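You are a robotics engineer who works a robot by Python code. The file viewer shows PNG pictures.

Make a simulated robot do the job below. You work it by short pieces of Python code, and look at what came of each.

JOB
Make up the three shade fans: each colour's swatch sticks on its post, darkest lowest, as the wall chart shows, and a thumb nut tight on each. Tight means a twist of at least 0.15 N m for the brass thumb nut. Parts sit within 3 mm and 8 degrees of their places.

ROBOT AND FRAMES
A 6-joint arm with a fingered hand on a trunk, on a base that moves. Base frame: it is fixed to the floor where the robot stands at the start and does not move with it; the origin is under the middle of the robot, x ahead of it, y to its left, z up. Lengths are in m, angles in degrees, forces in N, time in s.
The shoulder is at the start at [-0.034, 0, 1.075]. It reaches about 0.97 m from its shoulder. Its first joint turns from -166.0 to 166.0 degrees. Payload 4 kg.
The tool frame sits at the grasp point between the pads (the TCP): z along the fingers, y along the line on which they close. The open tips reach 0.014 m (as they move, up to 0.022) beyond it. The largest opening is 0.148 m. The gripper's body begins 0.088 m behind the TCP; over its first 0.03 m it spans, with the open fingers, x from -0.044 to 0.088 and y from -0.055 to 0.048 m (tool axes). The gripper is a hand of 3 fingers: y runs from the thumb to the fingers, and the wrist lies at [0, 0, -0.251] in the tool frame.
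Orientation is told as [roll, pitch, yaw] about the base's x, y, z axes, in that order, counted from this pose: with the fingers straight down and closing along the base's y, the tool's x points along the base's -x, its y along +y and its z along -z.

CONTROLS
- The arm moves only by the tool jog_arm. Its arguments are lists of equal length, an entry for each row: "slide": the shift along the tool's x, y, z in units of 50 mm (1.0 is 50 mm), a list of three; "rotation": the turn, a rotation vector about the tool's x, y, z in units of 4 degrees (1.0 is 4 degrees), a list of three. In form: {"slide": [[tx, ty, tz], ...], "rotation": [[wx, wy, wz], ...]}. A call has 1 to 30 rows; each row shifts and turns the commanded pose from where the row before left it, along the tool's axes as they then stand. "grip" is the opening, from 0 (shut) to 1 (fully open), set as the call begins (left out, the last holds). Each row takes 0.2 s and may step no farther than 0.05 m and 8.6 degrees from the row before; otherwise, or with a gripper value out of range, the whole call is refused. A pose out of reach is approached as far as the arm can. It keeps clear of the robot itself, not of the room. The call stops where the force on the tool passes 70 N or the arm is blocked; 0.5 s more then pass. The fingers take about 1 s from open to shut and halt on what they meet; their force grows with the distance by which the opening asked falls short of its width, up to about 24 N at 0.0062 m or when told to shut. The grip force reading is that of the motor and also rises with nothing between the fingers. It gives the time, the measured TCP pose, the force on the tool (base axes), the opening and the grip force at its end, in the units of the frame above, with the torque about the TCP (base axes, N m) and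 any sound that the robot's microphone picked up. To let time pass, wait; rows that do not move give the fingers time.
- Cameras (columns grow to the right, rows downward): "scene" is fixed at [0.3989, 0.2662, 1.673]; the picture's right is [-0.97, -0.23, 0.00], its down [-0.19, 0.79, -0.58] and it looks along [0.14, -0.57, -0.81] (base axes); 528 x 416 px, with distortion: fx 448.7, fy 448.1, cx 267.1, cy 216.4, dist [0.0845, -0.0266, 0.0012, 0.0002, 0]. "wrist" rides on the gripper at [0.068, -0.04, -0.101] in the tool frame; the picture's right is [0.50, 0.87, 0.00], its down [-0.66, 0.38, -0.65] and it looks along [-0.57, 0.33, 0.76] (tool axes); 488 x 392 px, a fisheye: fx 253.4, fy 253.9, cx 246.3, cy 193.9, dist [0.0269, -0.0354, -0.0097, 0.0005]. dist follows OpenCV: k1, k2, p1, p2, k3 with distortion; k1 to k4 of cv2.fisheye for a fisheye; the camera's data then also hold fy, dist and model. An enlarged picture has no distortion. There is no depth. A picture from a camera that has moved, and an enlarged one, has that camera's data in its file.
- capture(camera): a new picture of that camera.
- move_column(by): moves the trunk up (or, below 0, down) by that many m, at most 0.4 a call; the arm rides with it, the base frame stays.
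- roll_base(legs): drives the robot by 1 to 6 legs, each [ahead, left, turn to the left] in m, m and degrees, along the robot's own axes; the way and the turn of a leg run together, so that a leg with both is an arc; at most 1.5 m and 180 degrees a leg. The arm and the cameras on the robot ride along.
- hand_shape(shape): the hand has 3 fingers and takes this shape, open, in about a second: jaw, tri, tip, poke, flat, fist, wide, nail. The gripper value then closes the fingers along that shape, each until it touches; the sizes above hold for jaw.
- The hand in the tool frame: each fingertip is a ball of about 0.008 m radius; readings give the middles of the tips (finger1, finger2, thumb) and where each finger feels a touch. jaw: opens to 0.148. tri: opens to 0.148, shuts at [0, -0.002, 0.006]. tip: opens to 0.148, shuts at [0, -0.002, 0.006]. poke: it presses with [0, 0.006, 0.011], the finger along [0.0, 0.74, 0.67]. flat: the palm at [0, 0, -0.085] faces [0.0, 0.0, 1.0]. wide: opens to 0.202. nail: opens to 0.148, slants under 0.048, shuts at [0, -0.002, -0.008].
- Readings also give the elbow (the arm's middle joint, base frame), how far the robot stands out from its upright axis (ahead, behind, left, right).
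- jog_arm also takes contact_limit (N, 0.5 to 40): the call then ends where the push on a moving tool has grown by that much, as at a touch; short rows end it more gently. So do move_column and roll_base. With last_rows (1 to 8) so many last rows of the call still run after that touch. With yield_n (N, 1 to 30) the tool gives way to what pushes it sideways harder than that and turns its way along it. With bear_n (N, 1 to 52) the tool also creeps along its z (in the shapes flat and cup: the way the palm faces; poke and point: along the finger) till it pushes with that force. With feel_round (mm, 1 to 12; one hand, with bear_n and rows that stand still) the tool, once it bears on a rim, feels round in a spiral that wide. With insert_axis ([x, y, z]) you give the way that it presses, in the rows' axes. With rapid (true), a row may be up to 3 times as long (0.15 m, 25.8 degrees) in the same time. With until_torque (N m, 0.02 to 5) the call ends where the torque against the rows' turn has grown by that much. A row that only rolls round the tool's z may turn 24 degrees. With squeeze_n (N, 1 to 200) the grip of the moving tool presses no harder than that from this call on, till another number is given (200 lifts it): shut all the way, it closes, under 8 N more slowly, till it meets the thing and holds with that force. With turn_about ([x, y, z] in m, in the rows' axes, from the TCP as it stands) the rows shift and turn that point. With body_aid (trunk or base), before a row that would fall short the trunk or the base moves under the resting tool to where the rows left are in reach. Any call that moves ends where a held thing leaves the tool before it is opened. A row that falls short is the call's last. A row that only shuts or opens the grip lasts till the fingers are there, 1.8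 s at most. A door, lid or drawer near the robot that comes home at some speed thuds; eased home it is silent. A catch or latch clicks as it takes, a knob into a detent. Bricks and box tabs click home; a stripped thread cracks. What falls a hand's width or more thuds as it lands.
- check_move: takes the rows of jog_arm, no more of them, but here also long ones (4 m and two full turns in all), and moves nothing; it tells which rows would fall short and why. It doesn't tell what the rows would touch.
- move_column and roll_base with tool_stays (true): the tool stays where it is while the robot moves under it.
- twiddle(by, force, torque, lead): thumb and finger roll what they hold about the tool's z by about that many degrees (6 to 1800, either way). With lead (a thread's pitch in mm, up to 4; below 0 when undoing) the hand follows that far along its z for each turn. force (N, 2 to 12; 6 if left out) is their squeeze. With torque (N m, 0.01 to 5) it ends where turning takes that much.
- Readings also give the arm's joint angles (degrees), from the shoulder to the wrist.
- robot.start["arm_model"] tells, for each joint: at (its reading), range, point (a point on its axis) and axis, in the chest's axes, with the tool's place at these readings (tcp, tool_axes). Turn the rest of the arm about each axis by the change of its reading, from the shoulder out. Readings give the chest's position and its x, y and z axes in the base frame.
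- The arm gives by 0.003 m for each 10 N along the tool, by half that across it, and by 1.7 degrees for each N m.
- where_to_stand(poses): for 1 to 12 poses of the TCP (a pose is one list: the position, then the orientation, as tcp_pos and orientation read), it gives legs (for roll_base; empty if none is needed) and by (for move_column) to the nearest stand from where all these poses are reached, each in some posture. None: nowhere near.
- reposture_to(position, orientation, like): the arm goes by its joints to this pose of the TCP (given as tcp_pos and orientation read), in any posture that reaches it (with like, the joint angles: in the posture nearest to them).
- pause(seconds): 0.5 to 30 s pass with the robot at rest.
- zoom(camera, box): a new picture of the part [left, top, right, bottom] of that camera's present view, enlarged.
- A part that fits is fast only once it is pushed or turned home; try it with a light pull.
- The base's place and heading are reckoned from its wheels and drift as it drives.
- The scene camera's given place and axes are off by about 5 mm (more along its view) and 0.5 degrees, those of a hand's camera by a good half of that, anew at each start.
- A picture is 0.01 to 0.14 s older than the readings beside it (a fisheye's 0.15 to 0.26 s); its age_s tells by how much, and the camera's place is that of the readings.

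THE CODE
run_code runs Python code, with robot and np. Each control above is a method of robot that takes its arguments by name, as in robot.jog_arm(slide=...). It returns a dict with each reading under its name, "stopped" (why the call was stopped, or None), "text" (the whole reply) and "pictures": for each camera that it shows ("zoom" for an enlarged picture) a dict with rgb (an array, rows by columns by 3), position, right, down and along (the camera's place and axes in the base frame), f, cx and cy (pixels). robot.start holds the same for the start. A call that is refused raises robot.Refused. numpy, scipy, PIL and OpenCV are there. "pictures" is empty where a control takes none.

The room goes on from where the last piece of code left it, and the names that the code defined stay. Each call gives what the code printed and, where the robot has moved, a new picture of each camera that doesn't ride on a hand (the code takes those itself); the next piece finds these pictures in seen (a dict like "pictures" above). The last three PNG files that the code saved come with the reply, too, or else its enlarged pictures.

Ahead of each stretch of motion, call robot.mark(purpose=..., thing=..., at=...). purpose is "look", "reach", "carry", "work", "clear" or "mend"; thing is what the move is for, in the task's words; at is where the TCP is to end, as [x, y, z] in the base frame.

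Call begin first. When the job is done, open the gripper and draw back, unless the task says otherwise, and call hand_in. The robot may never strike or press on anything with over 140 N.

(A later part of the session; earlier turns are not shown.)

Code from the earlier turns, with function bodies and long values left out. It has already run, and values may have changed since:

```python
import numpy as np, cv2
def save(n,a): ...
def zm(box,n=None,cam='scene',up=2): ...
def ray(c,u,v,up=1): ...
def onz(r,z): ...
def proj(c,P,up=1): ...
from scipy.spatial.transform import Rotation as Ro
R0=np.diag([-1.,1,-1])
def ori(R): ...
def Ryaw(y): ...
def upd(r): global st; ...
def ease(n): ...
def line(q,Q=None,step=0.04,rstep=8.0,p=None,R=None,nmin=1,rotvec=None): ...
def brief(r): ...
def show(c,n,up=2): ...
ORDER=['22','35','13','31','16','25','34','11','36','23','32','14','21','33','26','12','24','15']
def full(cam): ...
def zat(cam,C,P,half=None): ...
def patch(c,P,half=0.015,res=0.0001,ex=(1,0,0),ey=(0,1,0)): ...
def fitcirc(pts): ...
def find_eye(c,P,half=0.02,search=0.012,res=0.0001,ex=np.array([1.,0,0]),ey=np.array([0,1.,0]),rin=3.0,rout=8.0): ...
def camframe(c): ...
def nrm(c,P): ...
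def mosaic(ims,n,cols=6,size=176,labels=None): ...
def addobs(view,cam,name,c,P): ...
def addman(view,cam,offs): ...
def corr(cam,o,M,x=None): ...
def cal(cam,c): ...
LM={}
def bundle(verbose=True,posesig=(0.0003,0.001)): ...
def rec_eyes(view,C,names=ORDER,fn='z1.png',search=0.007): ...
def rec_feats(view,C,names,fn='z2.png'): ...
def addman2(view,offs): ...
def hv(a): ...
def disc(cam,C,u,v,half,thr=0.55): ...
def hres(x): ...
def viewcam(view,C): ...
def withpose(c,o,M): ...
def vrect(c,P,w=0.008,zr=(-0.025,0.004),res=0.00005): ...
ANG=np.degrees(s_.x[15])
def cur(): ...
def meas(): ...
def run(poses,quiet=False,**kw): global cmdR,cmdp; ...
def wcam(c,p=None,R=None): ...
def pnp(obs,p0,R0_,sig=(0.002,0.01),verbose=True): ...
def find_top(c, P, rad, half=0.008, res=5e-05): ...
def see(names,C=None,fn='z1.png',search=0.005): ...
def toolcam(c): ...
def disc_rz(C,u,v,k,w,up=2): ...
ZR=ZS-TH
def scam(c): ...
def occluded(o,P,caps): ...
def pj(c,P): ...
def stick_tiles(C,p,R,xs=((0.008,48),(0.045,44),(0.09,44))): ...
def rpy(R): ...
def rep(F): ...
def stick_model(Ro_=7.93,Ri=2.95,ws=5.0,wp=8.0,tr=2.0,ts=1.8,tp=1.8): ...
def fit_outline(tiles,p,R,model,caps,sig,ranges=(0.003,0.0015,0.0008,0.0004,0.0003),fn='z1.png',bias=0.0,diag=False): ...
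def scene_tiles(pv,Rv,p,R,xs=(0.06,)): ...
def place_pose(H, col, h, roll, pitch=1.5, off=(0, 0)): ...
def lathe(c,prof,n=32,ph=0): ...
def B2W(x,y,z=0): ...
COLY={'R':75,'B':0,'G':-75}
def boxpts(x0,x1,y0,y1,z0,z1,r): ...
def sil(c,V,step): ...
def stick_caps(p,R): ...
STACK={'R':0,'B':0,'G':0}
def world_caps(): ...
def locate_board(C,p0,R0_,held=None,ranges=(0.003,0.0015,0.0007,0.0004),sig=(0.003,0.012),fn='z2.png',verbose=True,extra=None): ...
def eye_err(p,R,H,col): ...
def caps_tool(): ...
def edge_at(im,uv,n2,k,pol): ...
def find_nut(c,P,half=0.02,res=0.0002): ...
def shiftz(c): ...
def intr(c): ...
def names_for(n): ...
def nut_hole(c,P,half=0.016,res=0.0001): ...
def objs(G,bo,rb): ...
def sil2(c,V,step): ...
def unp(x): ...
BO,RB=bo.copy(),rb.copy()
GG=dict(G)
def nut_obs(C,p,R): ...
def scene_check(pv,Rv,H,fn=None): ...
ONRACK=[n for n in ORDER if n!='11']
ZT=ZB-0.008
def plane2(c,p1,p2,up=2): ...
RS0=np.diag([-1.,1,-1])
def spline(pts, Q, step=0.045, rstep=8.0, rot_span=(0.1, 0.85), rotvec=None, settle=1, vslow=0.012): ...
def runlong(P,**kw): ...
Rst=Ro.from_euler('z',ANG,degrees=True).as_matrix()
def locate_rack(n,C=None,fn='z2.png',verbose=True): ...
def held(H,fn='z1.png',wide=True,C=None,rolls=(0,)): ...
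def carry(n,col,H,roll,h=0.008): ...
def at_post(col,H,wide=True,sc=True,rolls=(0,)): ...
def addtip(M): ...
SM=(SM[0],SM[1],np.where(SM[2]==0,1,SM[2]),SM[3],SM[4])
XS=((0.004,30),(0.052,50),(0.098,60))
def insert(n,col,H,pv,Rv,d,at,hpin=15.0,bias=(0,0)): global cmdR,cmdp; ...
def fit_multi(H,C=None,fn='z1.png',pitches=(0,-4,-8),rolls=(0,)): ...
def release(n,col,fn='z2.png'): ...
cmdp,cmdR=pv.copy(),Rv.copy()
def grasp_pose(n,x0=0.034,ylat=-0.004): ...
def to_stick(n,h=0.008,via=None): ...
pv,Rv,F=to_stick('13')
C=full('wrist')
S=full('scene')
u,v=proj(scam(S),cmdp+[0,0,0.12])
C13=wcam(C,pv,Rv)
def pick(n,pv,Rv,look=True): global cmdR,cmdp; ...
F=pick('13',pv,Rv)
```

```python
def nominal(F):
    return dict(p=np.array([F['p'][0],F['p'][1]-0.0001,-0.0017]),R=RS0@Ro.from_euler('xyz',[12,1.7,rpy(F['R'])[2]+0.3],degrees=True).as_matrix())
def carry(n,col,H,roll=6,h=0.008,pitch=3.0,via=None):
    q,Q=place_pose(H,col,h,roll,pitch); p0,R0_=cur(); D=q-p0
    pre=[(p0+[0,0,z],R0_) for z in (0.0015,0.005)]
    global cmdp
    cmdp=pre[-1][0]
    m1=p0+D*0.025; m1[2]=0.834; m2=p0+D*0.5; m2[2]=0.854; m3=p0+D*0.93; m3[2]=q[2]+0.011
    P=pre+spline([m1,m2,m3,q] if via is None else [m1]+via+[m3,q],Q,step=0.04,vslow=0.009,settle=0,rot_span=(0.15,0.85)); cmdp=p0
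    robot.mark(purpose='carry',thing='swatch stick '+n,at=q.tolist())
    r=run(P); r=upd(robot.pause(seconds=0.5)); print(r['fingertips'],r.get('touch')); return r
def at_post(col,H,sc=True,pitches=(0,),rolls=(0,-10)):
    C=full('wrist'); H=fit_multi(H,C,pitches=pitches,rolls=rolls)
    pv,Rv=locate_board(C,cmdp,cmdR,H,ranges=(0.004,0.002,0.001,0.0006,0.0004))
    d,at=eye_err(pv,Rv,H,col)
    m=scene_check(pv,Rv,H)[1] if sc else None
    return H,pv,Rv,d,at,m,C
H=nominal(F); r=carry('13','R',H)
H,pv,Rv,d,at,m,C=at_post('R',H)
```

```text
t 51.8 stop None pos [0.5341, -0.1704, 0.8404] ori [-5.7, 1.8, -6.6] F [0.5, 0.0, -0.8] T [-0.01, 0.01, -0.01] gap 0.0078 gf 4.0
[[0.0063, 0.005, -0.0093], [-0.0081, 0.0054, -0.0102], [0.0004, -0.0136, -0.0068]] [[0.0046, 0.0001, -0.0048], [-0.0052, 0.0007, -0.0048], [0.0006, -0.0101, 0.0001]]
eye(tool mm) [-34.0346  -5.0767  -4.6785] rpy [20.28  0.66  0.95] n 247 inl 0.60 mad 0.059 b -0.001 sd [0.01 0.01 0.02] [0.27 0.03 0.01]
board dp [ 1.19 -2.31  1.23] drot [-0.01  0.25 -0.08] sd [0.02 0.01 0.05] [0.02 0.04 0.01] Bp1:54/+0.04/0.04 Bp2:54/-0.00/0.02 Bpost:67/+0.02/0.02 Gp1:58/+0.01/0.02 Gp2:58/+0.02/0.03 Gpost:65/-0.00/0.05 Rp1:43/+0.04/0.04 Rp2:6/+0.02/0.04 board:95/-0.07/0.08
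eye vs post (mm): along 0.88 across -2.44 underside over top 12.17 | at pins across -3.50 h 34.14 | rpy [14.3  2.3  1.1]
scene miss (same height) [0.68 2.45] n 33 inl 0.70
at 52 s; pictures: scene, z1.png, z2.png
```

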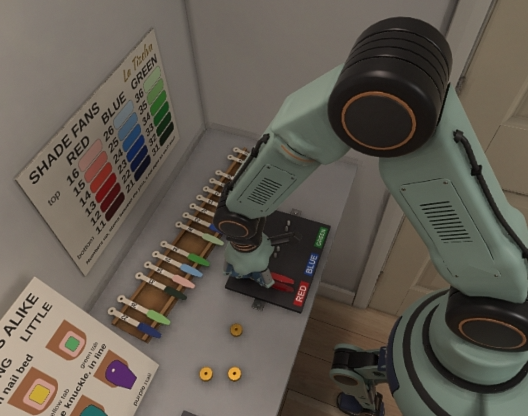

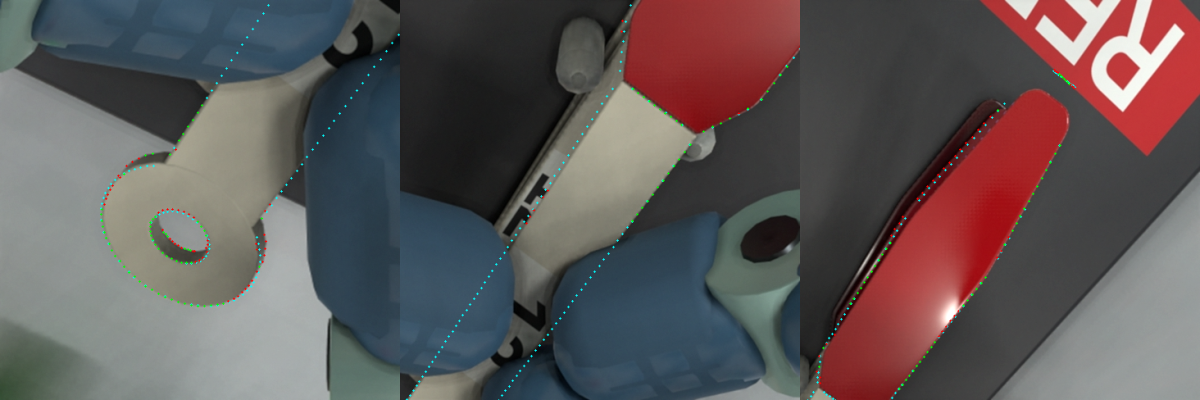

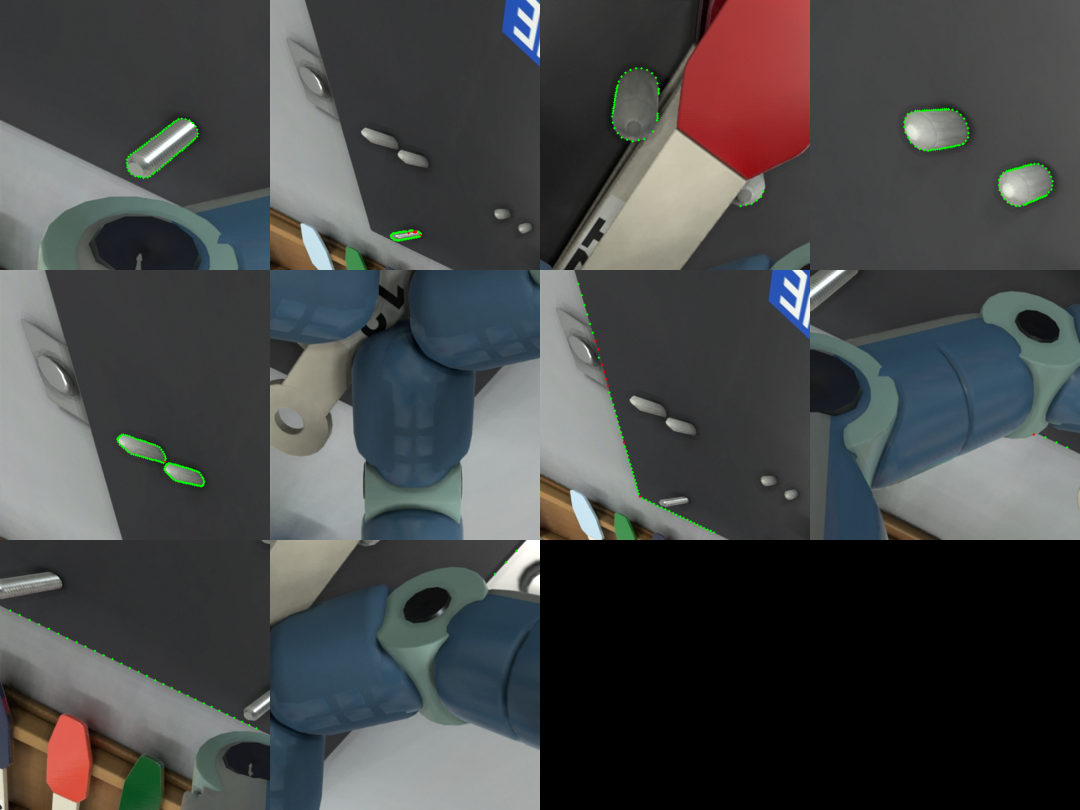

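```python
def submodel(M,mask): return tuple(a[mask] for a in M)
SM_eye=submodel(SM,(SM[4]<=1)|(SM[4]==6)|(SM[4]==3)|((SM[4]==2)&(SM[0][:,0]>-0.022)))
def fit_held(H,C=None,fn='z1.png',rolls=(4,13,22),dz=(0,),verbose=False):
    C=full('wrist') if C is None else C; T=stick_tiles(C,H['p'],H['R'],XS); res=[]; caps=caps_tool(); e=rpy(H['R'])
    for ro in rolls:
      for z in dz:
        R=RS0@Ro.from_euler('xyz',[ro,e[1],e[2]],degrees=True).as_matrix(); p=np.array([H['p'][0],H['p'][1],-0.0005-0.00012*ro+z])
        F=fit_outline(T[:2],p,R,SM_eye,caps,np.r_[0.001,0.001,0.001,0.2,0.02,0.02],ranges=(0.0025,0.0012,0.0006),fn=None)
        for rs in ((0.0006,0.0004,0.0003),(0.0015,0.0008,0.0004,0.0003)):
            G_=fit_outline(T,F['p'],F['R'],SM,caps,np.r_[[0.003]*3,0.3,0.1,0.1],ranges=rs,fn=None); res.append(G_)
            if verbose: rep(G_)
    best=max(res,key=lambda F:F['n']*F['inl']**2)
    F=fit_outline(T,best['p'],best['R'],SM,caps,np.r_[[0.003]*3,0.3,0.1,0.1],ranges=(0.0004,0.0003),fn=fn); rep(F); return F
H=fit_held(nominal(F),C,verbose=True); d,at=eye_err(pv,Rv,H,'R'); scene_check(pv,Rv,H,fn='z2.png');
```

```text
eye(tool mm) [-35.1346  -4.7871  -3.543 ] rpy [22.06 -0.92  0.03] n 280 inl 0.81 mad 0.031 b -0.005 sd [0.01 0.01 0.02] [0.23 0.03 0.01]
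eye(tool mm) [-35.1346  -4.7872  -3.543 ] rpy [22.06 -0.92  0.03] n 280 inl 0.81 mad 0.031 b -0.005 sd [0.01 0.01 0.02] [0.23 0.03 0.01]
eye(tool mm) [-35.1347  -4.7871  -3.5429] rpy [22.06 -0.92  0.03] n 280 inl 0.81 mad 0.031 b -0.005 sd [0.01 0.01 0.02] [0.23 0.03 0.01]
eye(tool mm) [-35.1346  -4.7872  -3.543 ] rpy [22.06 -0.92  0.03] n 280 inl 0.81 mad 0.031 b -0.005 sd [0.01 0.01 0.02] [0.23 0.03 0.01]
eye(tool mm) [-35.1346  -4.7871  -3.543 ] rpy [22.06 -0.92  0.03] n 280 inl 0.81 mad 0.031 b -0.005 sd [0.01 0.01 0.02] [0.23 0.03 0.01]
eye(tool mm) [-35.1346  -4.7872  -3.543 ] rpy [22.06 -0.92  0.03] n 280 inl 0.81 mad 0.031 b -0.005 sd [0.01 0.01 0.02] [0.23 0.03 0.01]
eye(tool mm) [-35.1347  -4.7866  -3.5428] rpy [22.06 -0.92  0.03] n 280 inl 0.81 mad 0.031 b -0.005 sd [0.01 0.01 0.02] [0.23 0.03 0.01]
eye vs post (mm): along 1.98 across -2.23 underside over top 10.99 | at pins across -2.55 h 31.32 | rpy [16.   0.7  0.3]
scene miss (same height) [-0.05 -0.02] n 86 inl 0.94
at 52 s; pictures: z1.png, z2.png
```

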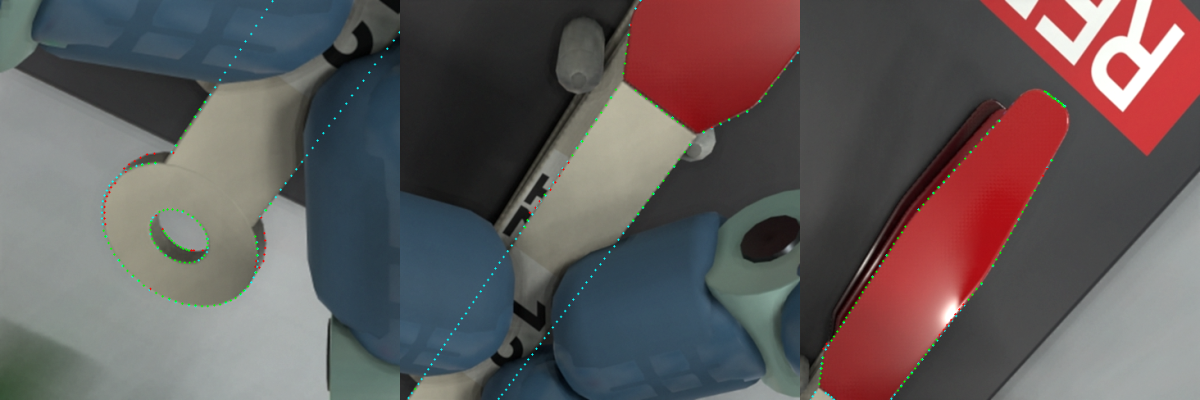

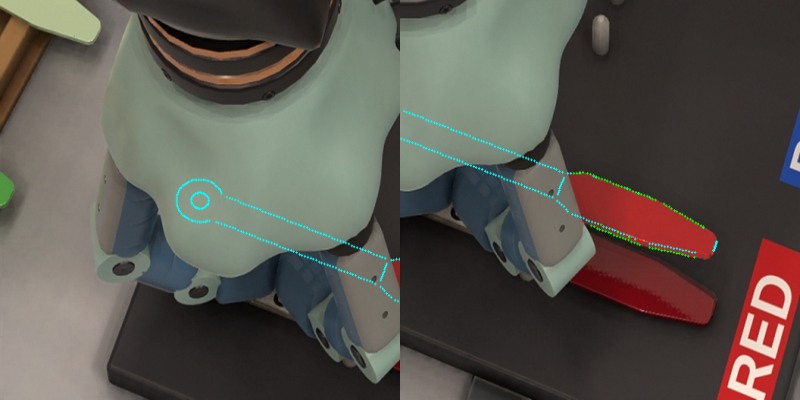

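```python
cmdp,cmdR=pv.copy(),Rv.copy()   # from here on the commanded pose is tracked as it is; vision only gives offsets
def at_post(col,H,sc=True,rolls=(4,20),off=None):
    C=full('wrist'); H=fit_held(H,C,rolls=rolls); p0=cmdp+(OFF.get(col,np.zeros(3)) if off is None else off)
    pv,Rv=locate_board(C,p0,cmdR,H,ranges=(0.004,0.002,0.001,0.0006,0.0004))
    print('offset',((pv-cmdp)*1000).round(2),(ori(Rv)-ori(cmdR)).round(2)); d,at=eye_err(pv,Rv,H,col)
    m=scene_check(pv,Rv,H)[1] if sc else None
    return H,pv,Rv,d,at,m,C
OFF={}
def refine(n,col,H,pv,Rv,h=0.0035,roll=None,pitch=3.0,**kw):
    e=Ro.from_matrix(RB.T@Rv@H['R']).as_euler('xyz',degrees=True)
    q,Q=place_pose(H,col,h,e[0] if roll is None else roll,pitch)
    P=line(cmdp+(q-pv),Q@Rv.T@cmdR,step=0.004,rstep=3,nmin=2)
    robot.mark(purpose='carry',thing='swatch stick '+n,at=q.tolist())
    run(P,**kw); r=upd(robot.pause(seconds=0.5)); print(r['finger_gap'],r['gripper_force'],r['fingertips'],r.get('touch'))
refine('13','R',H,pv,Rv,h=0.005,pitch=2.0,grip=0,squeeze_n=2)
H,pv,Rv,d,at,m,C=at_post('R',H)
```

```text
t 53.0 stop None pos [0.5332, -0.1672, 0.8346] ori [-6.1, 2.8, -6.5] F [-0.2, 0.4, -0.3] T [0.0, 0.01, 0.0] gap 0.0077 gf 2.4
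0.008 1.9 [[0.0063, 0.005, -0.0093], [-0.0081, 0.0054, -0.0102], [0.0002, -0.0148, -0.0081]] [[0.0049, 0.0002, -0.0047], [-0.0058, 0.0001, -0.0044], [0.0001, -0.0094, -0.0006]]
eye(tool mm) [-35.1446  -4.9461  -3.5486] rpy [19.98 -0.89 -0.05] n 280 inl 0.85 mad 0.033 b -0.005 sd [0.01 0.01 0.02] [0.23 0.03 0.01]
board dp [0.76 0.09 0.33] drot [-0.43 -0.39  0.31] sd [0.02 0.01 0.05] [0.02 0.04 0.01] Bp1:54/+0.04/0.04 Bp2:54/-0.00/0.02 Bpost:66/+0.02/0.02 Gp1:58/+0.01/0.02 Gp2:58/+0.02/0.02 Gpost:66/-0.01/0.06 Rp1:53/+0.03/0.04 Rp2:5/+0.01/0.01 board:97/-0.06/0.06
offset [0.76 0.09 0.33] [-0.38 -0.44  0.3 ]
eye vs post (mm): along 0.76 across 0.20 underside over top 5.64 | at pins across -0.02 h 26.88 | rpy [13.6  1.6  0.2]
scene miss (same height) [-0.17 -0.28] n 103 inl 0.91
at 54 s; pictures: scene, z1.png, z2.png
```

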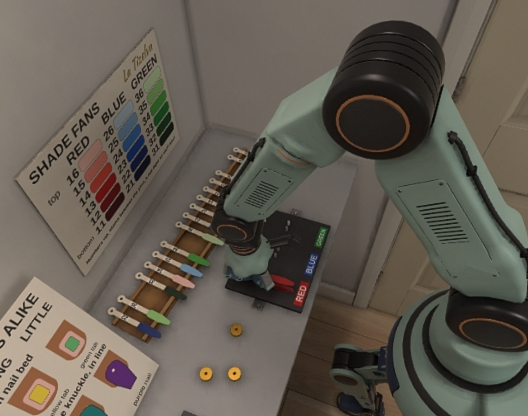

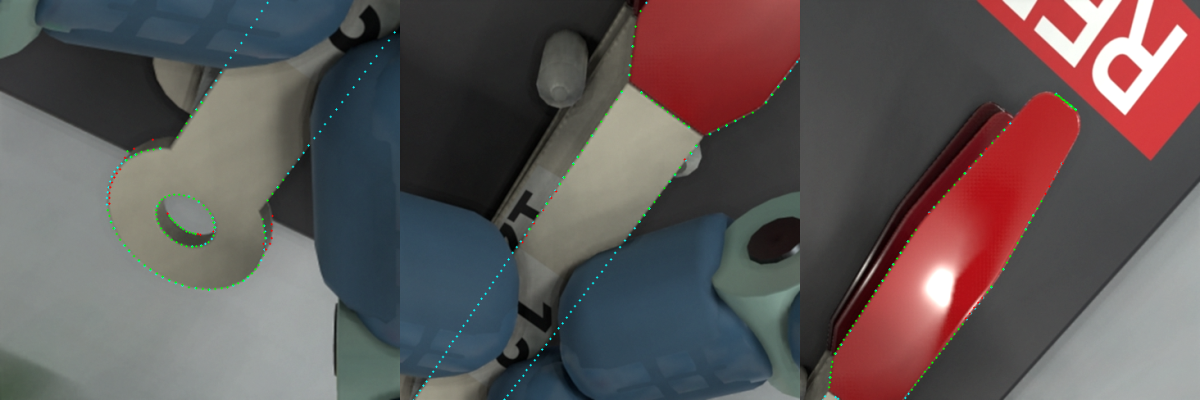

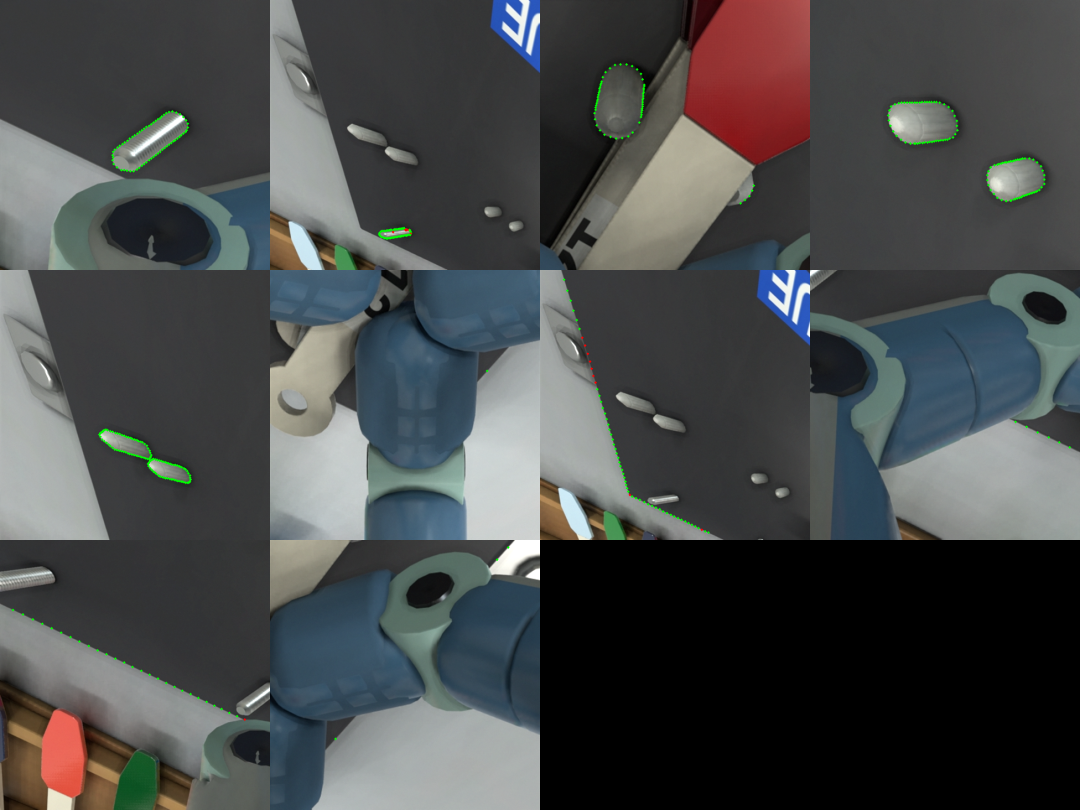

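```python
def refine(n,col,H,pv,Rv,h=0.0012,roll=None,pitch=3.0,**kw):
    e=Ro.from_matrix(RB.T@Rv@H['R']).as_euler('xyz',degrees=True)
    q,Q=place_pose(H,col,h,e[0] if roll is None else roll,e[1] if pitch is None else pitch)
    qc,Qc=cmdp+(q-pv),Q@Rv.T@cmdR; drop=(pv+Rv@H['p'])[2]-(q+Q@H['p'])[2]; up=np.array([0,0,1.])
    P=line(qc+up*drop*0.6,Qc,step=0.004,rstep=3,nmin=2)+[(qc+up*drop*0.25,Qc),(qc,Qc)]
    robot.mark(purpose='carry',thing='swatch stick '+n,at=q.tolist())
    run(P,**kw); r=upd(robot.pause(seconds=0.5)); print(r['finger_gap'],r['gripper_force'],r['fingertips'],r.get('touch'))
off=pv-cmdp
refine('13','R',H,pv,Rv,roll=9.5,pitch=3.2)
H,pv,Rv,d,at,m,C=at_post('R',H,off=off)
```

```text
t 54.6 stop None pos [0.5312, -0.1669, 0.8305] ori [-10.1, 5.0, -6.8] F [0.0, 0.9, 0.1] T [-0.02, 0.01, -0.01] gap 0.008 gf 1.7
0.008 2.3 [[0.0063, 0.005, -0.0093], [-0.0081, 0.0054, -0.0102], [0.0002, -0.0148, -0.0081]] [[0.005, 0.0001, -0.0049], [-0.0059, 0.0006, -0.0051], [0.0005, -0.0104, 0.0003]]
eye(tool mm) [-35.1845  -4.9208  -3.5715] rpy [20.39 -1.1  -0.07] n 277 inl 0.83 mad 0.030 b -0.000 sd [0.01 0.01 0.02] [0.24 0.03 0.01]
board dp [-0.51  0.47 -0.88] drot [-0.17  0.12  0.39] sd [0.02 0.01 0.04] [0.02 0.03 0.01] Bp1:61/+0.03/0.03 Bp2:54/+0.02/0.03 Bpost:66/+0.01/0.02 Gp1:57/+0.01/0.02 Gp2:58/+0.01/0.02 Gpost:66/-0.03/0.06 Rlab:33/-0.07/0.07 Rp1:54/+0.01/0.02 Rp2:17/+0.00/0.01 board:106/-0.07/0.09
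offset [ 0.24  0.57 -0.55] [-0.18  0.1   0.37]
eye vs post (mm): along -0.52 across 0.46 underside over top 0.00 | at pins across 0.39 h 23.13 | rpy [10.1  3.5  0.1]
scene miss (same height) [-0.04 -0.14] n 74 inl 0.99
at 55 s; pictures: scene, z1.png, z2.png
```

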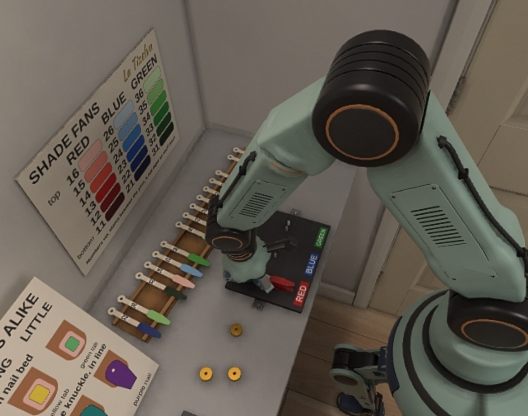

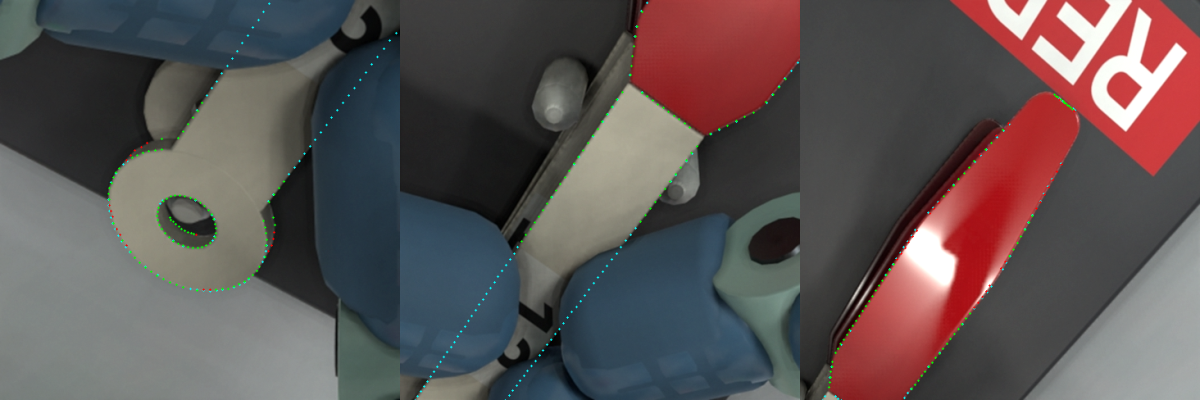

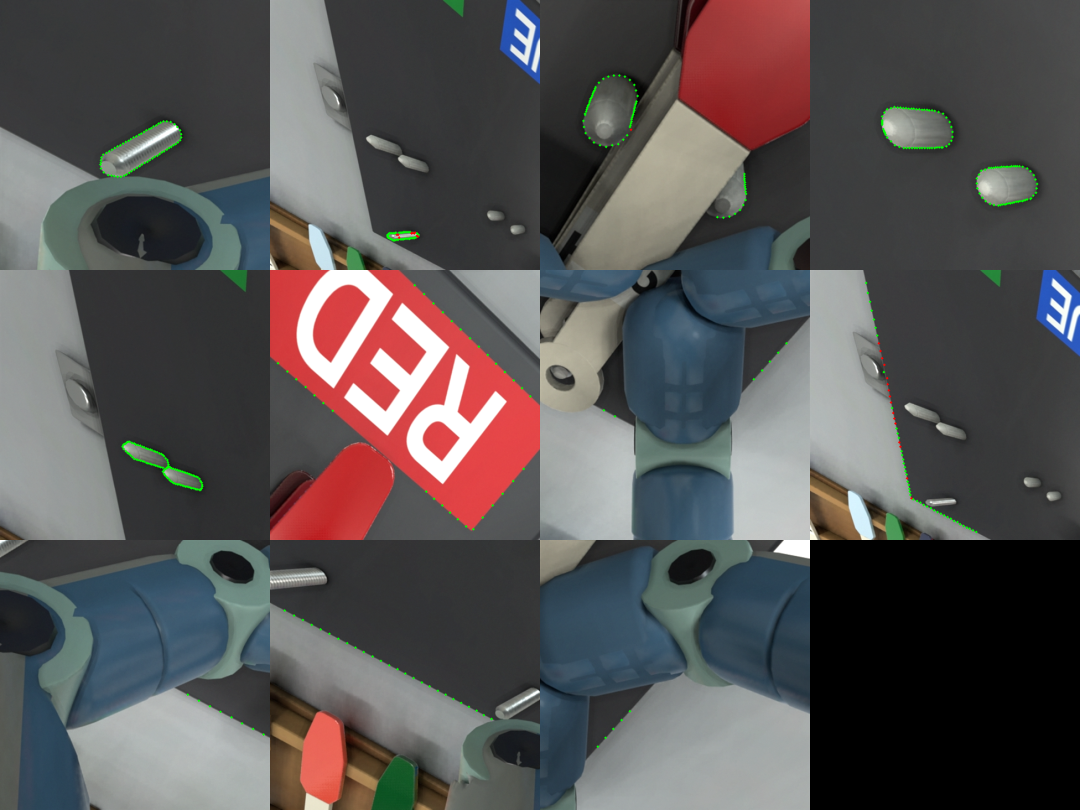

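```python
def finger_clear(p,R,col,rs=(0.009,0.013,0.017,0.02,0.022)):
    pts=np.vstack([lathe(B2W(GG['qx'],COLY[col]+s*GG['qy']),np.array([(3,12.45),(2,13.95),(1,15.45)])/1000,n=24) for s in(-1,1)]); T=(pts-p)@R; m=9
    for a in (30,150,-90):
        er=np.array([np.cos(np.radians(a)),np.sin(np.radians(a)),0])
        for r in rs:
            for t in np.linspace(0,1,8): m=min(m,np.linalg.norm(T-((r+0.0207*t)*er+[0,0,-0.008-0.0054*t]),axis=1).min()-0.008)
    return m
def insert(n,col,H,pv,Rv,d,at,clear=0.0,gain=1.0,maxdepth=8.0):
    h0=d[2]-1; dl=-RB@np.array([d[0],d[1],0])/1000*gain; hend=-4.0
    while hend>-maxdepth and 19.5+hend>2*STACK[col]+1.8 and finger_clear(pv+dl+[0,0,(hend-0.2-h0)/1000],Rv,col)>clear: hend-=0.2
    print('hend %.1f'%hend); n_=max(4,int(np.ceil((h0-hend)/1.7)))
    hs=[(h0-0.3,1)]+[(h,1) for h in np.linspace(h0-0.3,hend,n_+1)[1:]] if h0<2 else [((h0+1)/2,0.7),(0.8,1)]+[(h,1) for h in np.linspace(0.8,hend,5)[1:]]
    c0=cmdp.copy(); P=[(c0+dl*w+[0,0,(h-h0)/1000],cmdR.copy()) for h,w in hs]
    robot.mark(purpose='carry',thing='swatch stick '+n,at=(P[-1][0]+pv-c0).tolist())
    r=run(P,contact_limit=2.0); r=upd(robot.pause(seconds=0.5)); print(r['fingertips'],r.get('touch')); return pv-c0
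off=insert('13','R',H,pv,Rv,d,at)
H2,pv,Rv,d,at,m,C=at_post('R',H,off=off,sc=False); print('clear',finger_clear(pv,Rv,'R')*1000)
```

```text
hend -7.4
t 56.6 stop None pos [0.5309, -0.1671, 0.8224] ori [-10.1, 5.0, -6.8] F [0.0, 0.3, 0.3] T [0.0, -0.01, 0.01] gap 0.008 gf 1.8
[[0.0063, 0.005, -0.0093], [-0.0081, 0.0054, -0.0102], [0.0002, -0.0148, -0.0081]] [[0.0053, -0.0004, -0.0048], [-0.0069, -0.0001, -0.0051], [0.0021, -0.0097, -0.0004]]
eye(tool mm) [-35.1387  -4.6597  -4.0117] rpy [19.53 -1.69  0.34] n 264 inl 0.80 mad 0.028 b -0.003 sd [0.01 0.01 0.02] [0.18 0.03 0.01]
board dp [-0.68 -0.63  0.38] drot [-0.21  0.08  0.44] sd [0.02 0.01 0.05] [0.02 0.04 0.01] Bp1:61/+0.03/0.03 Bp2:54/+0.02/0.02 Bpost:49/+0.01/0.01 Gp1:57/+0.01/0.03 Gp2:58/+0.02/0.03 Gpost:62/-0.00/0.08 Rp1:46/+0.01/0.02 Rp2:21/+0.00/0.01 board:113/-0.03/0.04
offset [-0.44 -0.07 -0.17] [-0.22  0.05  0.42]
eye vs post (mm): along -0.60 across -0.36 underside over top -6.60 | at pins across -0.97 h 15.99 | rpy [9.2 3.  0.6]
clear -0.5142760581171484
at 57 s; pictures: scene, z1.png, z2.png
```

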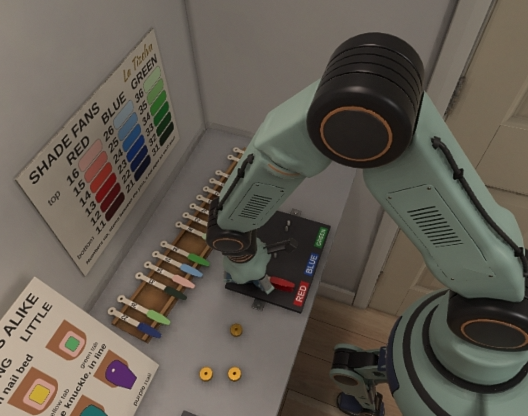

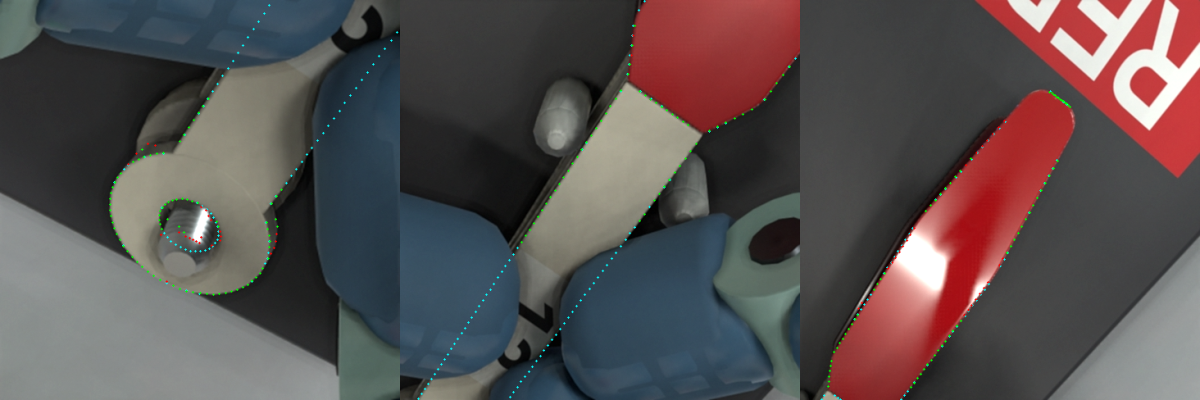

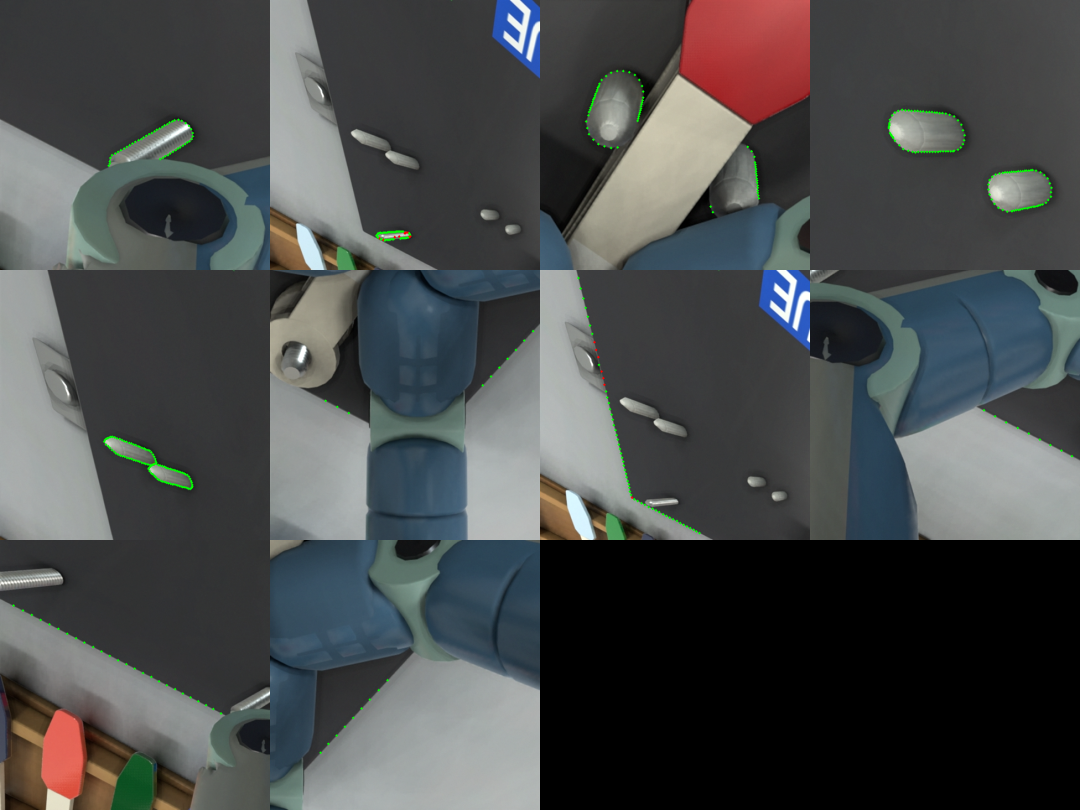

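```python
def release(n,col,pv,Rv,fn='z2.png'):
    robot.mark(purpose='clear',thing='swatch stick '+n,at=pv.tolist())
    r=run([(cmdp.copy(),cmdR.copy())]*2,grip=0.028/0.148,quiet=True); print('gap',r['finger_gap'],r['force'],r.get('touch'),[l for l in r['text'].split('\n') if 'sound' in l or 'heard' in l])
    k=STACK[col]+1; C=full('wrist'); p=Rv.T@(B2W(0,COLY[col],2*k)-pv); R=Rv.T@RB
    T=stick_tiles(C,p,R,XS); F=fit_outline(T,p,R,SM,caps_tool(),np.r_[[0.001]*3,0.01,0.01,0.01],ranges=(0.001,0.0006,0.0004,0.0003),fn=None)
    e=RB.T@(pv+Rv@F['p']-B2W(0,COLY[col],0))*1000; print('placed: eye top',e.round(2),'want',2*k,'rpy',Ro.from_matrix(RB.T@Rv@F['R']).as_euler('xyz',degrees=True).round(1),'n',F['n'],'inl %.2f'%F['inl'])
    a=zm([160,40,380,260],None,cam='wrist'); save(fn,np.clip(a['rgb']*1.3,0,255)); STACK[col]+=1; ONRACK.remove(n); return e
e=release('13','R',pv,Rv); OFF['R']=np.array([0.3,0.2,0])/1000
```

```text
gap 0.0279 [-0.1, 0.9, 1.1] [[0.0197, 0.006, -0.0014], None, None] []
placed: eye top [0.49 0.49 5.67] want 6 rpy [-0.2 -0.1  1. ] n 240 inl 0.83
at 59 s; pictures: scene, z2.png
```

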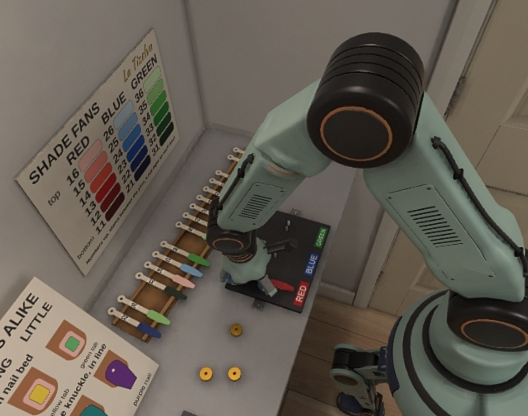

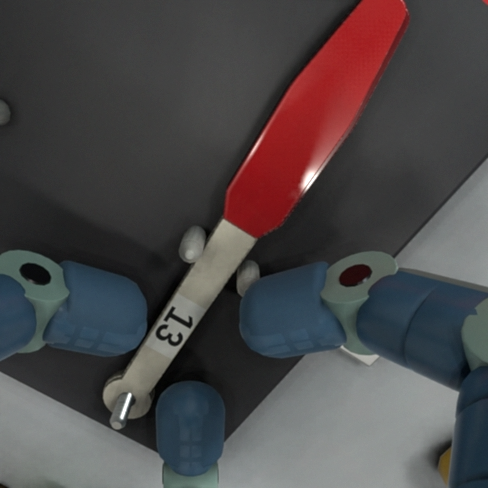

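```python
ROFF={}
def roff(n):
    if not ROFF: return np.zeros(3)
    i=ORDER.index(n); w=np.array([1/(abs(ORDER.index(k)-i)+0.5)**2 for k in ROFF]); return (w[:,None]*np.array(list(ROFF.values()))).sum(0)/w.sum()
def locate_rack(n,C=None,fn='z2.png',verbose=True,off=None):
    C=full('wrist') if C is None else C; p0=cmdp+(roff(n) if off is None else off)
    p=cmdR.T@(LM[n]-p0); R=cmdR.T@Rst; T=stick_tiles(C,p,R,XS); caps=caps_tool(); sig=np.r_[[0.003]*3,0.004,0.004,0.03]
    F=fit_outline(T,p,R,SM,caps,sig,ranges=(0.003,0.0015,0.0008,0.0004,0.0003),fn=fn)
    if F['inl']<0.75:
        F2=fit_outline(T[:2],p,R,SM_eye,caps,sig,ranges=(0.004,0.002,0.001,0.0006),fn=None); F2=fit_outline(T,F2['p'],F2['R'],SM,caps,sig,ranges=(0.001,0.0005,0.0003),fn=fn)
        if F2['n']*F2['inl']>F['n']*F['inl']: F=F2
    if verbose: rep(F)
    Rv=Rst@F['R'].T; return LM[n]-Rv@F['p'],Rv,F
def to_stick(n,h=0.008,via=None):
    g,Rg=grasp_pose(n); gv=g+[0,0,h]; g=gv-roff(n); D=g-cmdp
    m1=cmdp+D*0.01; m1[2]=cmdp[2]+0.018; m2=cmdp+D*0.5; m2[2]=0.853; m3=cmdp+D*0.93; m3[2]=g[2]+0.014
    robot.mark(purpose='reach',thing='swatch stick '+n,at=gv.tolist())
    r=run(spline([m1,m2,m3,g] if via is None else [m1]+via+[g],Rg,step=0.045,vslow=0.011,settle=2,rot_span=(0.15,0.85)),quiet=True)
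    if r['stopped']: print('STOPPED',r['stopped'])
    pv,Rv,F=locate_rack(n); print('offset',((pv-cmdp)*1000).round(2),(ori(Rv)-ori(cmdR)).round(2)); return pv,Rv,F
def pick(n,pv,Rv,F,sq=2):
    global cmdp
    if F['inl']<0.7 or F['n']<200: print('BAD FIT'); return None
    off=pv-cmdp; g,_=grasp_pose(n); h0=(pv[2]-ZR)*1000; P=[]; dl=g-pv; dl[2]=0; c0=cmdp.copy()
    for h,w in (((h0+2.2)/2,0.6),(2.2,1),(0.9,1),(0.2,1),(-0.3,1),(-0.8,1),(-1.3,1),(-1.7,1)): P.append((c0+dl*w+[0,0,(h-h0)/1000],cmdR.copy()))
    robot.mark(purpose='reach',thing='swatch stick '+n,at=g.tolist())
    r=run(P,contact_limit=1.0,quiet=True); print('touch:',r['stopped'] and r['stopped'][:20],r['force'])
    if r['stopped']: cmdp[2]=ZR-0.0004-off[2]
    pv,Rv,F=locate_rack(n,fn=None,off=off); print('above rail %.2f'%((pv[2]-ZR)*1000),'offset',((pv-cmdp)*1000).round(2))
    if r['stopped']: cmdp[2]=pv[2]-off[2]
    ROFF[n]=pv-cmdp
    ok=abs(F['p'][0]+0.034)<0.0018 and abs(F['p'][1]+0.004)<0.0013 and -0.0031<F['p'][2]<-0.0017
    if not ok: print('NOT CLOSING'); return None
    r=run([(cmdp.copy(),cmdR.copy())],grip=0,squeeze_n=sq,quiet=True); print('gap',r['finger_gap'],r['gripper_force'],r['fingertips'],r.get('touch'))
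    return held(F,wide=False)
pv,Rv,F=to_stick('14'); F=pick('14',pv,Rv,F)
```

```text
eye(tool mm) [-33.5006  -5.8502   5.9617] rpy [ 0.36  0.61 -0.24] n 340 inl 0.90 mad 0.025 b -0.001 sd [0.01 0.01 0.02] [0.12 0.03 0.01]
offset [ 0.83  1.59 -0.63] [-0.16  0.09  0.25]
touch: stopped in row 8: th [0.7, -0.1, 0.3]
eye(tool mm) [-34.0467  -4.3734  -1.9561] rpy [ 0.1   0.76 -0.23] n 381 inl 0.91 mad 0.025 b -0.004 sd [0.01 0.01 0.02] [0.11 0.03 0.01]
above rail -0.61 offset [ 0.86  1.82 -0.85]
gap 0.0068 1.7 [[0.0062, 0.0053, -0.0068], [-0.0076, 0.0062, -0.0082], [0.0005, -0.0164, -0.0076]] [[0.0047, 0.0004, -0.0024], [-0.0056, 0.0004, -0.0021], [0.0, -0.0121, -0.0013]]
eye(tool mm) [-34.3383  -5.0482  -1.4419] rpy [0.59 0.75 0.23] n 263 inl 0.88 mad 0.024 b -0.001 sd [0.01 0.01 0.02] [0.14 0.03 0.01]
at 64 s; pictures: scene, z2.png, z1.png
```

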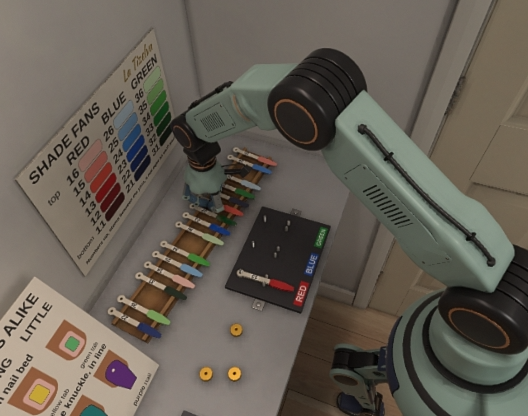

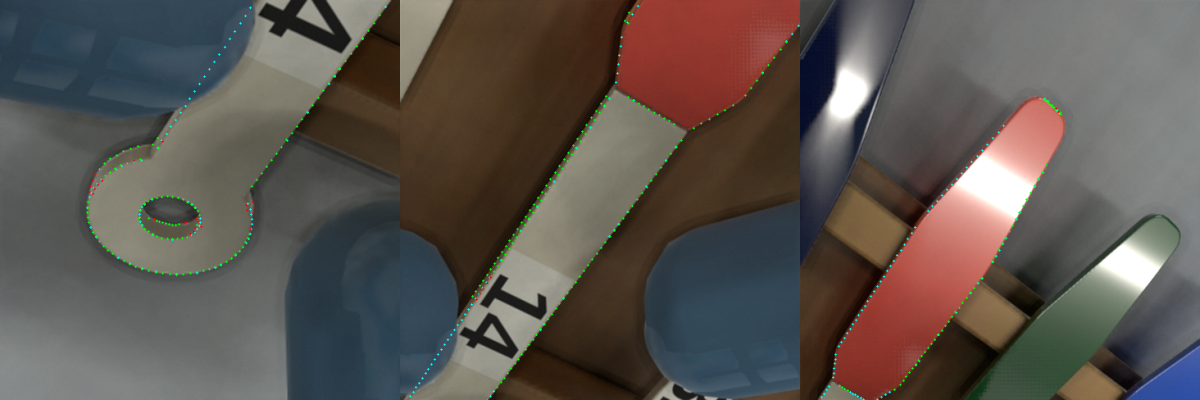

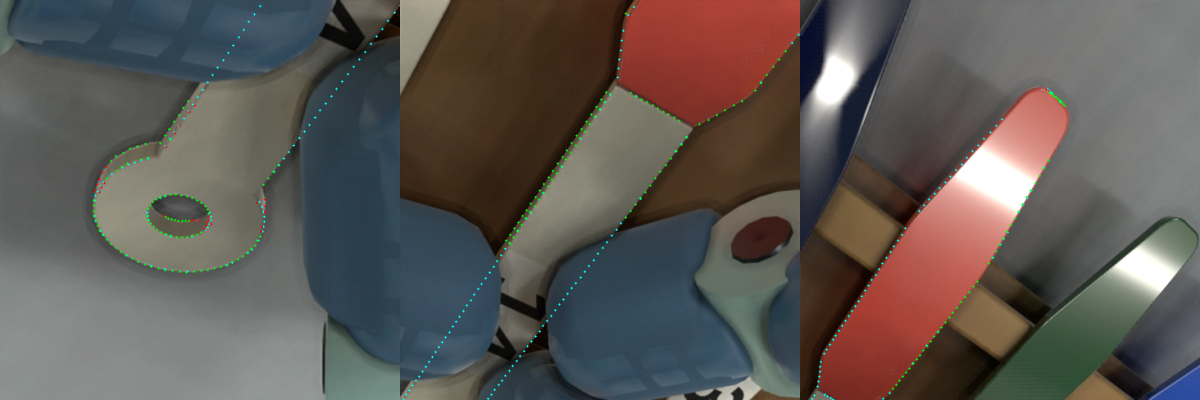

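```python
def nominal(F,roll=12,pitch=0.5):
    return dict(p=np.array([F['p'][0]-0.0002,F['p'][1]-0.0002,-0.0005-0.00012*roll]),R=RS0@Ro.from_euler('xyz',[roll,pitch,rpy(F['R'])[2]+0.2],degrees=True).as_matrix())
def carry(n,col,H,roll=6,h=0.008,pitch=3.0,via=None):
    global cmdp
    qv,Q=place_pose(H,col,h,roll,pitch); q=qv-OFF.get(col,OFF['R']); p0,R0_=cur(); D=q-p0
    pre=[(p0+[0,0,z],R0_) for z in (0.0015,0.005)]; cmdp=pre[-1][0]
    m1=p0+D*0.025; m1[2]=0.834; m2=p0+D*0.5; m2[2]=0.854; m3=p0+D*0.94; m3[2]=q[2]+0.011
    P=pre+spline([m1,m2,m3,q] if via is None else [m1]+via+[m3,q],Q,step=0.04,vslow=0.009,settle=0,rot_span=(0.15,0.85)); cmdp=p0
    robot.mark(purpose='carry',thing='swatch stick '+n,at=qv.tolist())
    r=run(P,quiet=True)
    if r['stopped']: print('STOPPED',r['text']); return None
    r=upd(robot.pause(seconds=0.5)); print(r['finger_gap'],r['gripper_force'],r['fingertips'],r.get('touch')); return r
H=nominal(F,10); r=carry('14','R',H,roll=5)
if r: H,pv,Rv,d,at,m,C=at_post('R',H)
```

```text
0.0069 1.5 [[0.0063, 0.005, -0.0085], [-0.0085, 0.0065, -0.0088], [0.0004, -0.0156, -0.0072]] [[0.0054, -0.0006, -0.003], [-0.0063, -0.0001, -0.0026], [-0.0024, -0.0101, -0.0001]]
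eye(tool mm) [-34.4542  -5.0097  -1.743 ] rpy [14.89  0.34  0.03] n 253 inl 0.85 mad 0.035 b -0.002 sd [0.01 0.01 0.02] [0.2  0.03 0.01]
board dp [-1.11 -0.24  0.74] drot [-0.05 -0.12  0.08] sd [0.02 0.01 0.06] [0.03 0.04 0.01] Bp1:54/+0.04/0.04 Bp2:54/-0.00/0.02 Bpost:67/+0.01/0.02 Gp1:58/+0.01/0.02 Gp2:58/+0.02/0.03 Gpost:65/+0.01/0.05 Rp1:54/+0.03/0.03 board:94/-0.09/0.09
offset [-0.81 -0.04  0.74] [-0.04 -0.12  0.08]
eye vs post (mm): along -1.14 across -0.01 underside over top 8.85 | at pins across 0.29 h 31.17 | rpy [ 9.8  2.7 -0.3]
scene miss (same height) [ 0.07 -0.1 ] n 46 inl 1.00
at 68 s; pictures: scene, z1.png, z2.png
```

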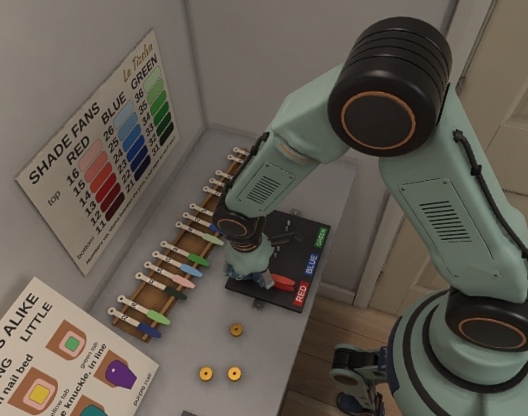

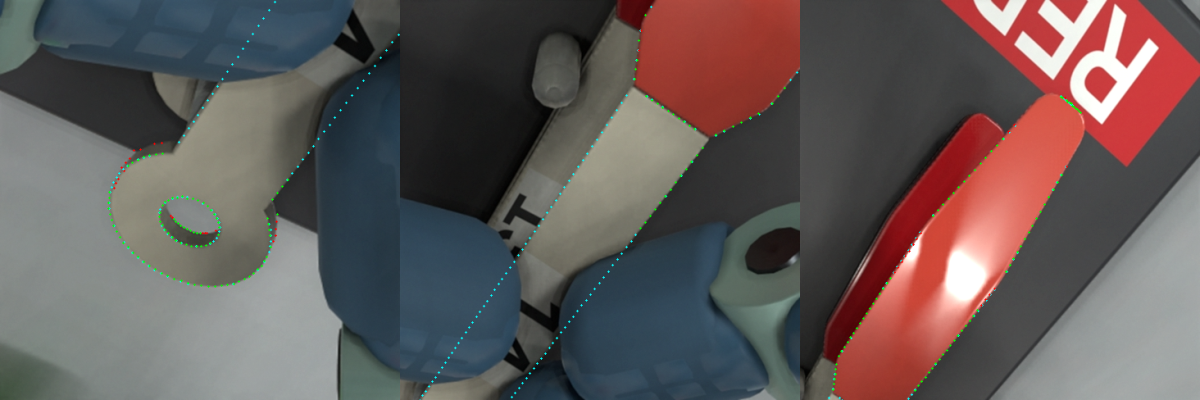

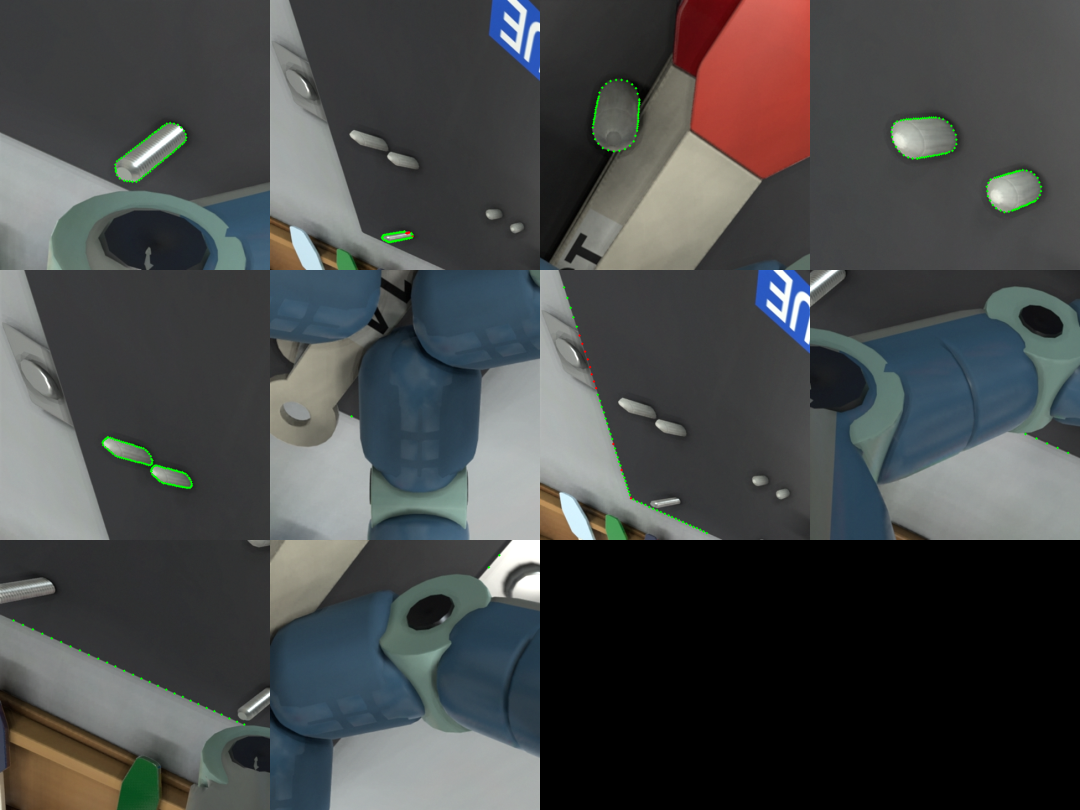

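```python
def at_post(col,H,sc=True,rolls=(4,20),off=None,fn=None):
    C=full('wrist'); H=fit_held(H,C,rolls=rolls); p0=cmdp+(OFF.get(col,OFF['R']) if off is None else off)
    pv,Rv=locate_board(C,p0,cmdR,H,ranges=(0.004,0.002,0.001,0.0006,0.0004),fn=fn)
    print('offset',((pv-cmdp)*1000).round(2),(ori(Rv)-ori(cmdR)).round(2)); d,at=eye_err(pv,Rv,H,col)
    m=scene_check(pv,Rv,H)[1] if sc else None
    return H,pv,Rv,d,at,m,C
off=pv-cmdp
refine('14','R',H,pv,Rv,h=0.001,roll=None,pitch=None)
H,pv,Rv,d,at,m,C=at_post('R',H,off=off,rolls=(rpy(H['R'])[0],))
```

```text
t 69.1 stop None pos [0.5336, -0.1655, 0.8314] ori [-4.8, 2.6, -6.5] F [0.5, 0.0, -0.4] T [-0.01, 0.01, 0.04] gap 0.0069 gf 2.3
0.0069 2.3 [[0.0063, 0.005, -0.0085], [-0.0085, 0.0065, -0.0088], [0.0004, -0.0156, -0.0072]] [[0.0046, -0.0001, -0.0034], [-0.0065, 0.0003, -0.0018], [-0.0015, -0.0101, -0.0008]]
eye(tool mm) [-34.4208  -5.0247  -1.8086] rpy [14.97  0.38  0.08] n 252 inl 0.85 mad 0.031 b -0.004 sd [0.01 0.01 0.02] [0.21 0.03 0.01]
board dp [ 1.02  0.6  -0.23] drot [-0.07 -0.16  0.27] sd [0.02 0.01 0.05] [0.02 0.03 0.01] Bp1:54/+0.04/0.04 Bp2:54/-0.00/0.01 Bpost:66/+0.01/0.02 Gp1:57/+0.01/0.02 Gp2:58/+0.01/0.03 Gpost:63/+0.01/0.05 Rp1:53/+0.04/0.04 Rp2:7/-0.03/0.04 board:91/-0.06/0.06
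offset [0.21 0.56 0.51] [-0.05 -0.17  0.26]
eye vs post (mm): along 0.92 across 0.83 underside over top 0.87 | at pins across 0.61 h 23.19 | rpy [9.9 2.7 0.2]
scene miss (same height) [0.01 0.04] n 46 inl 1.00
at 70 s; pictures: scene, z1.png
```

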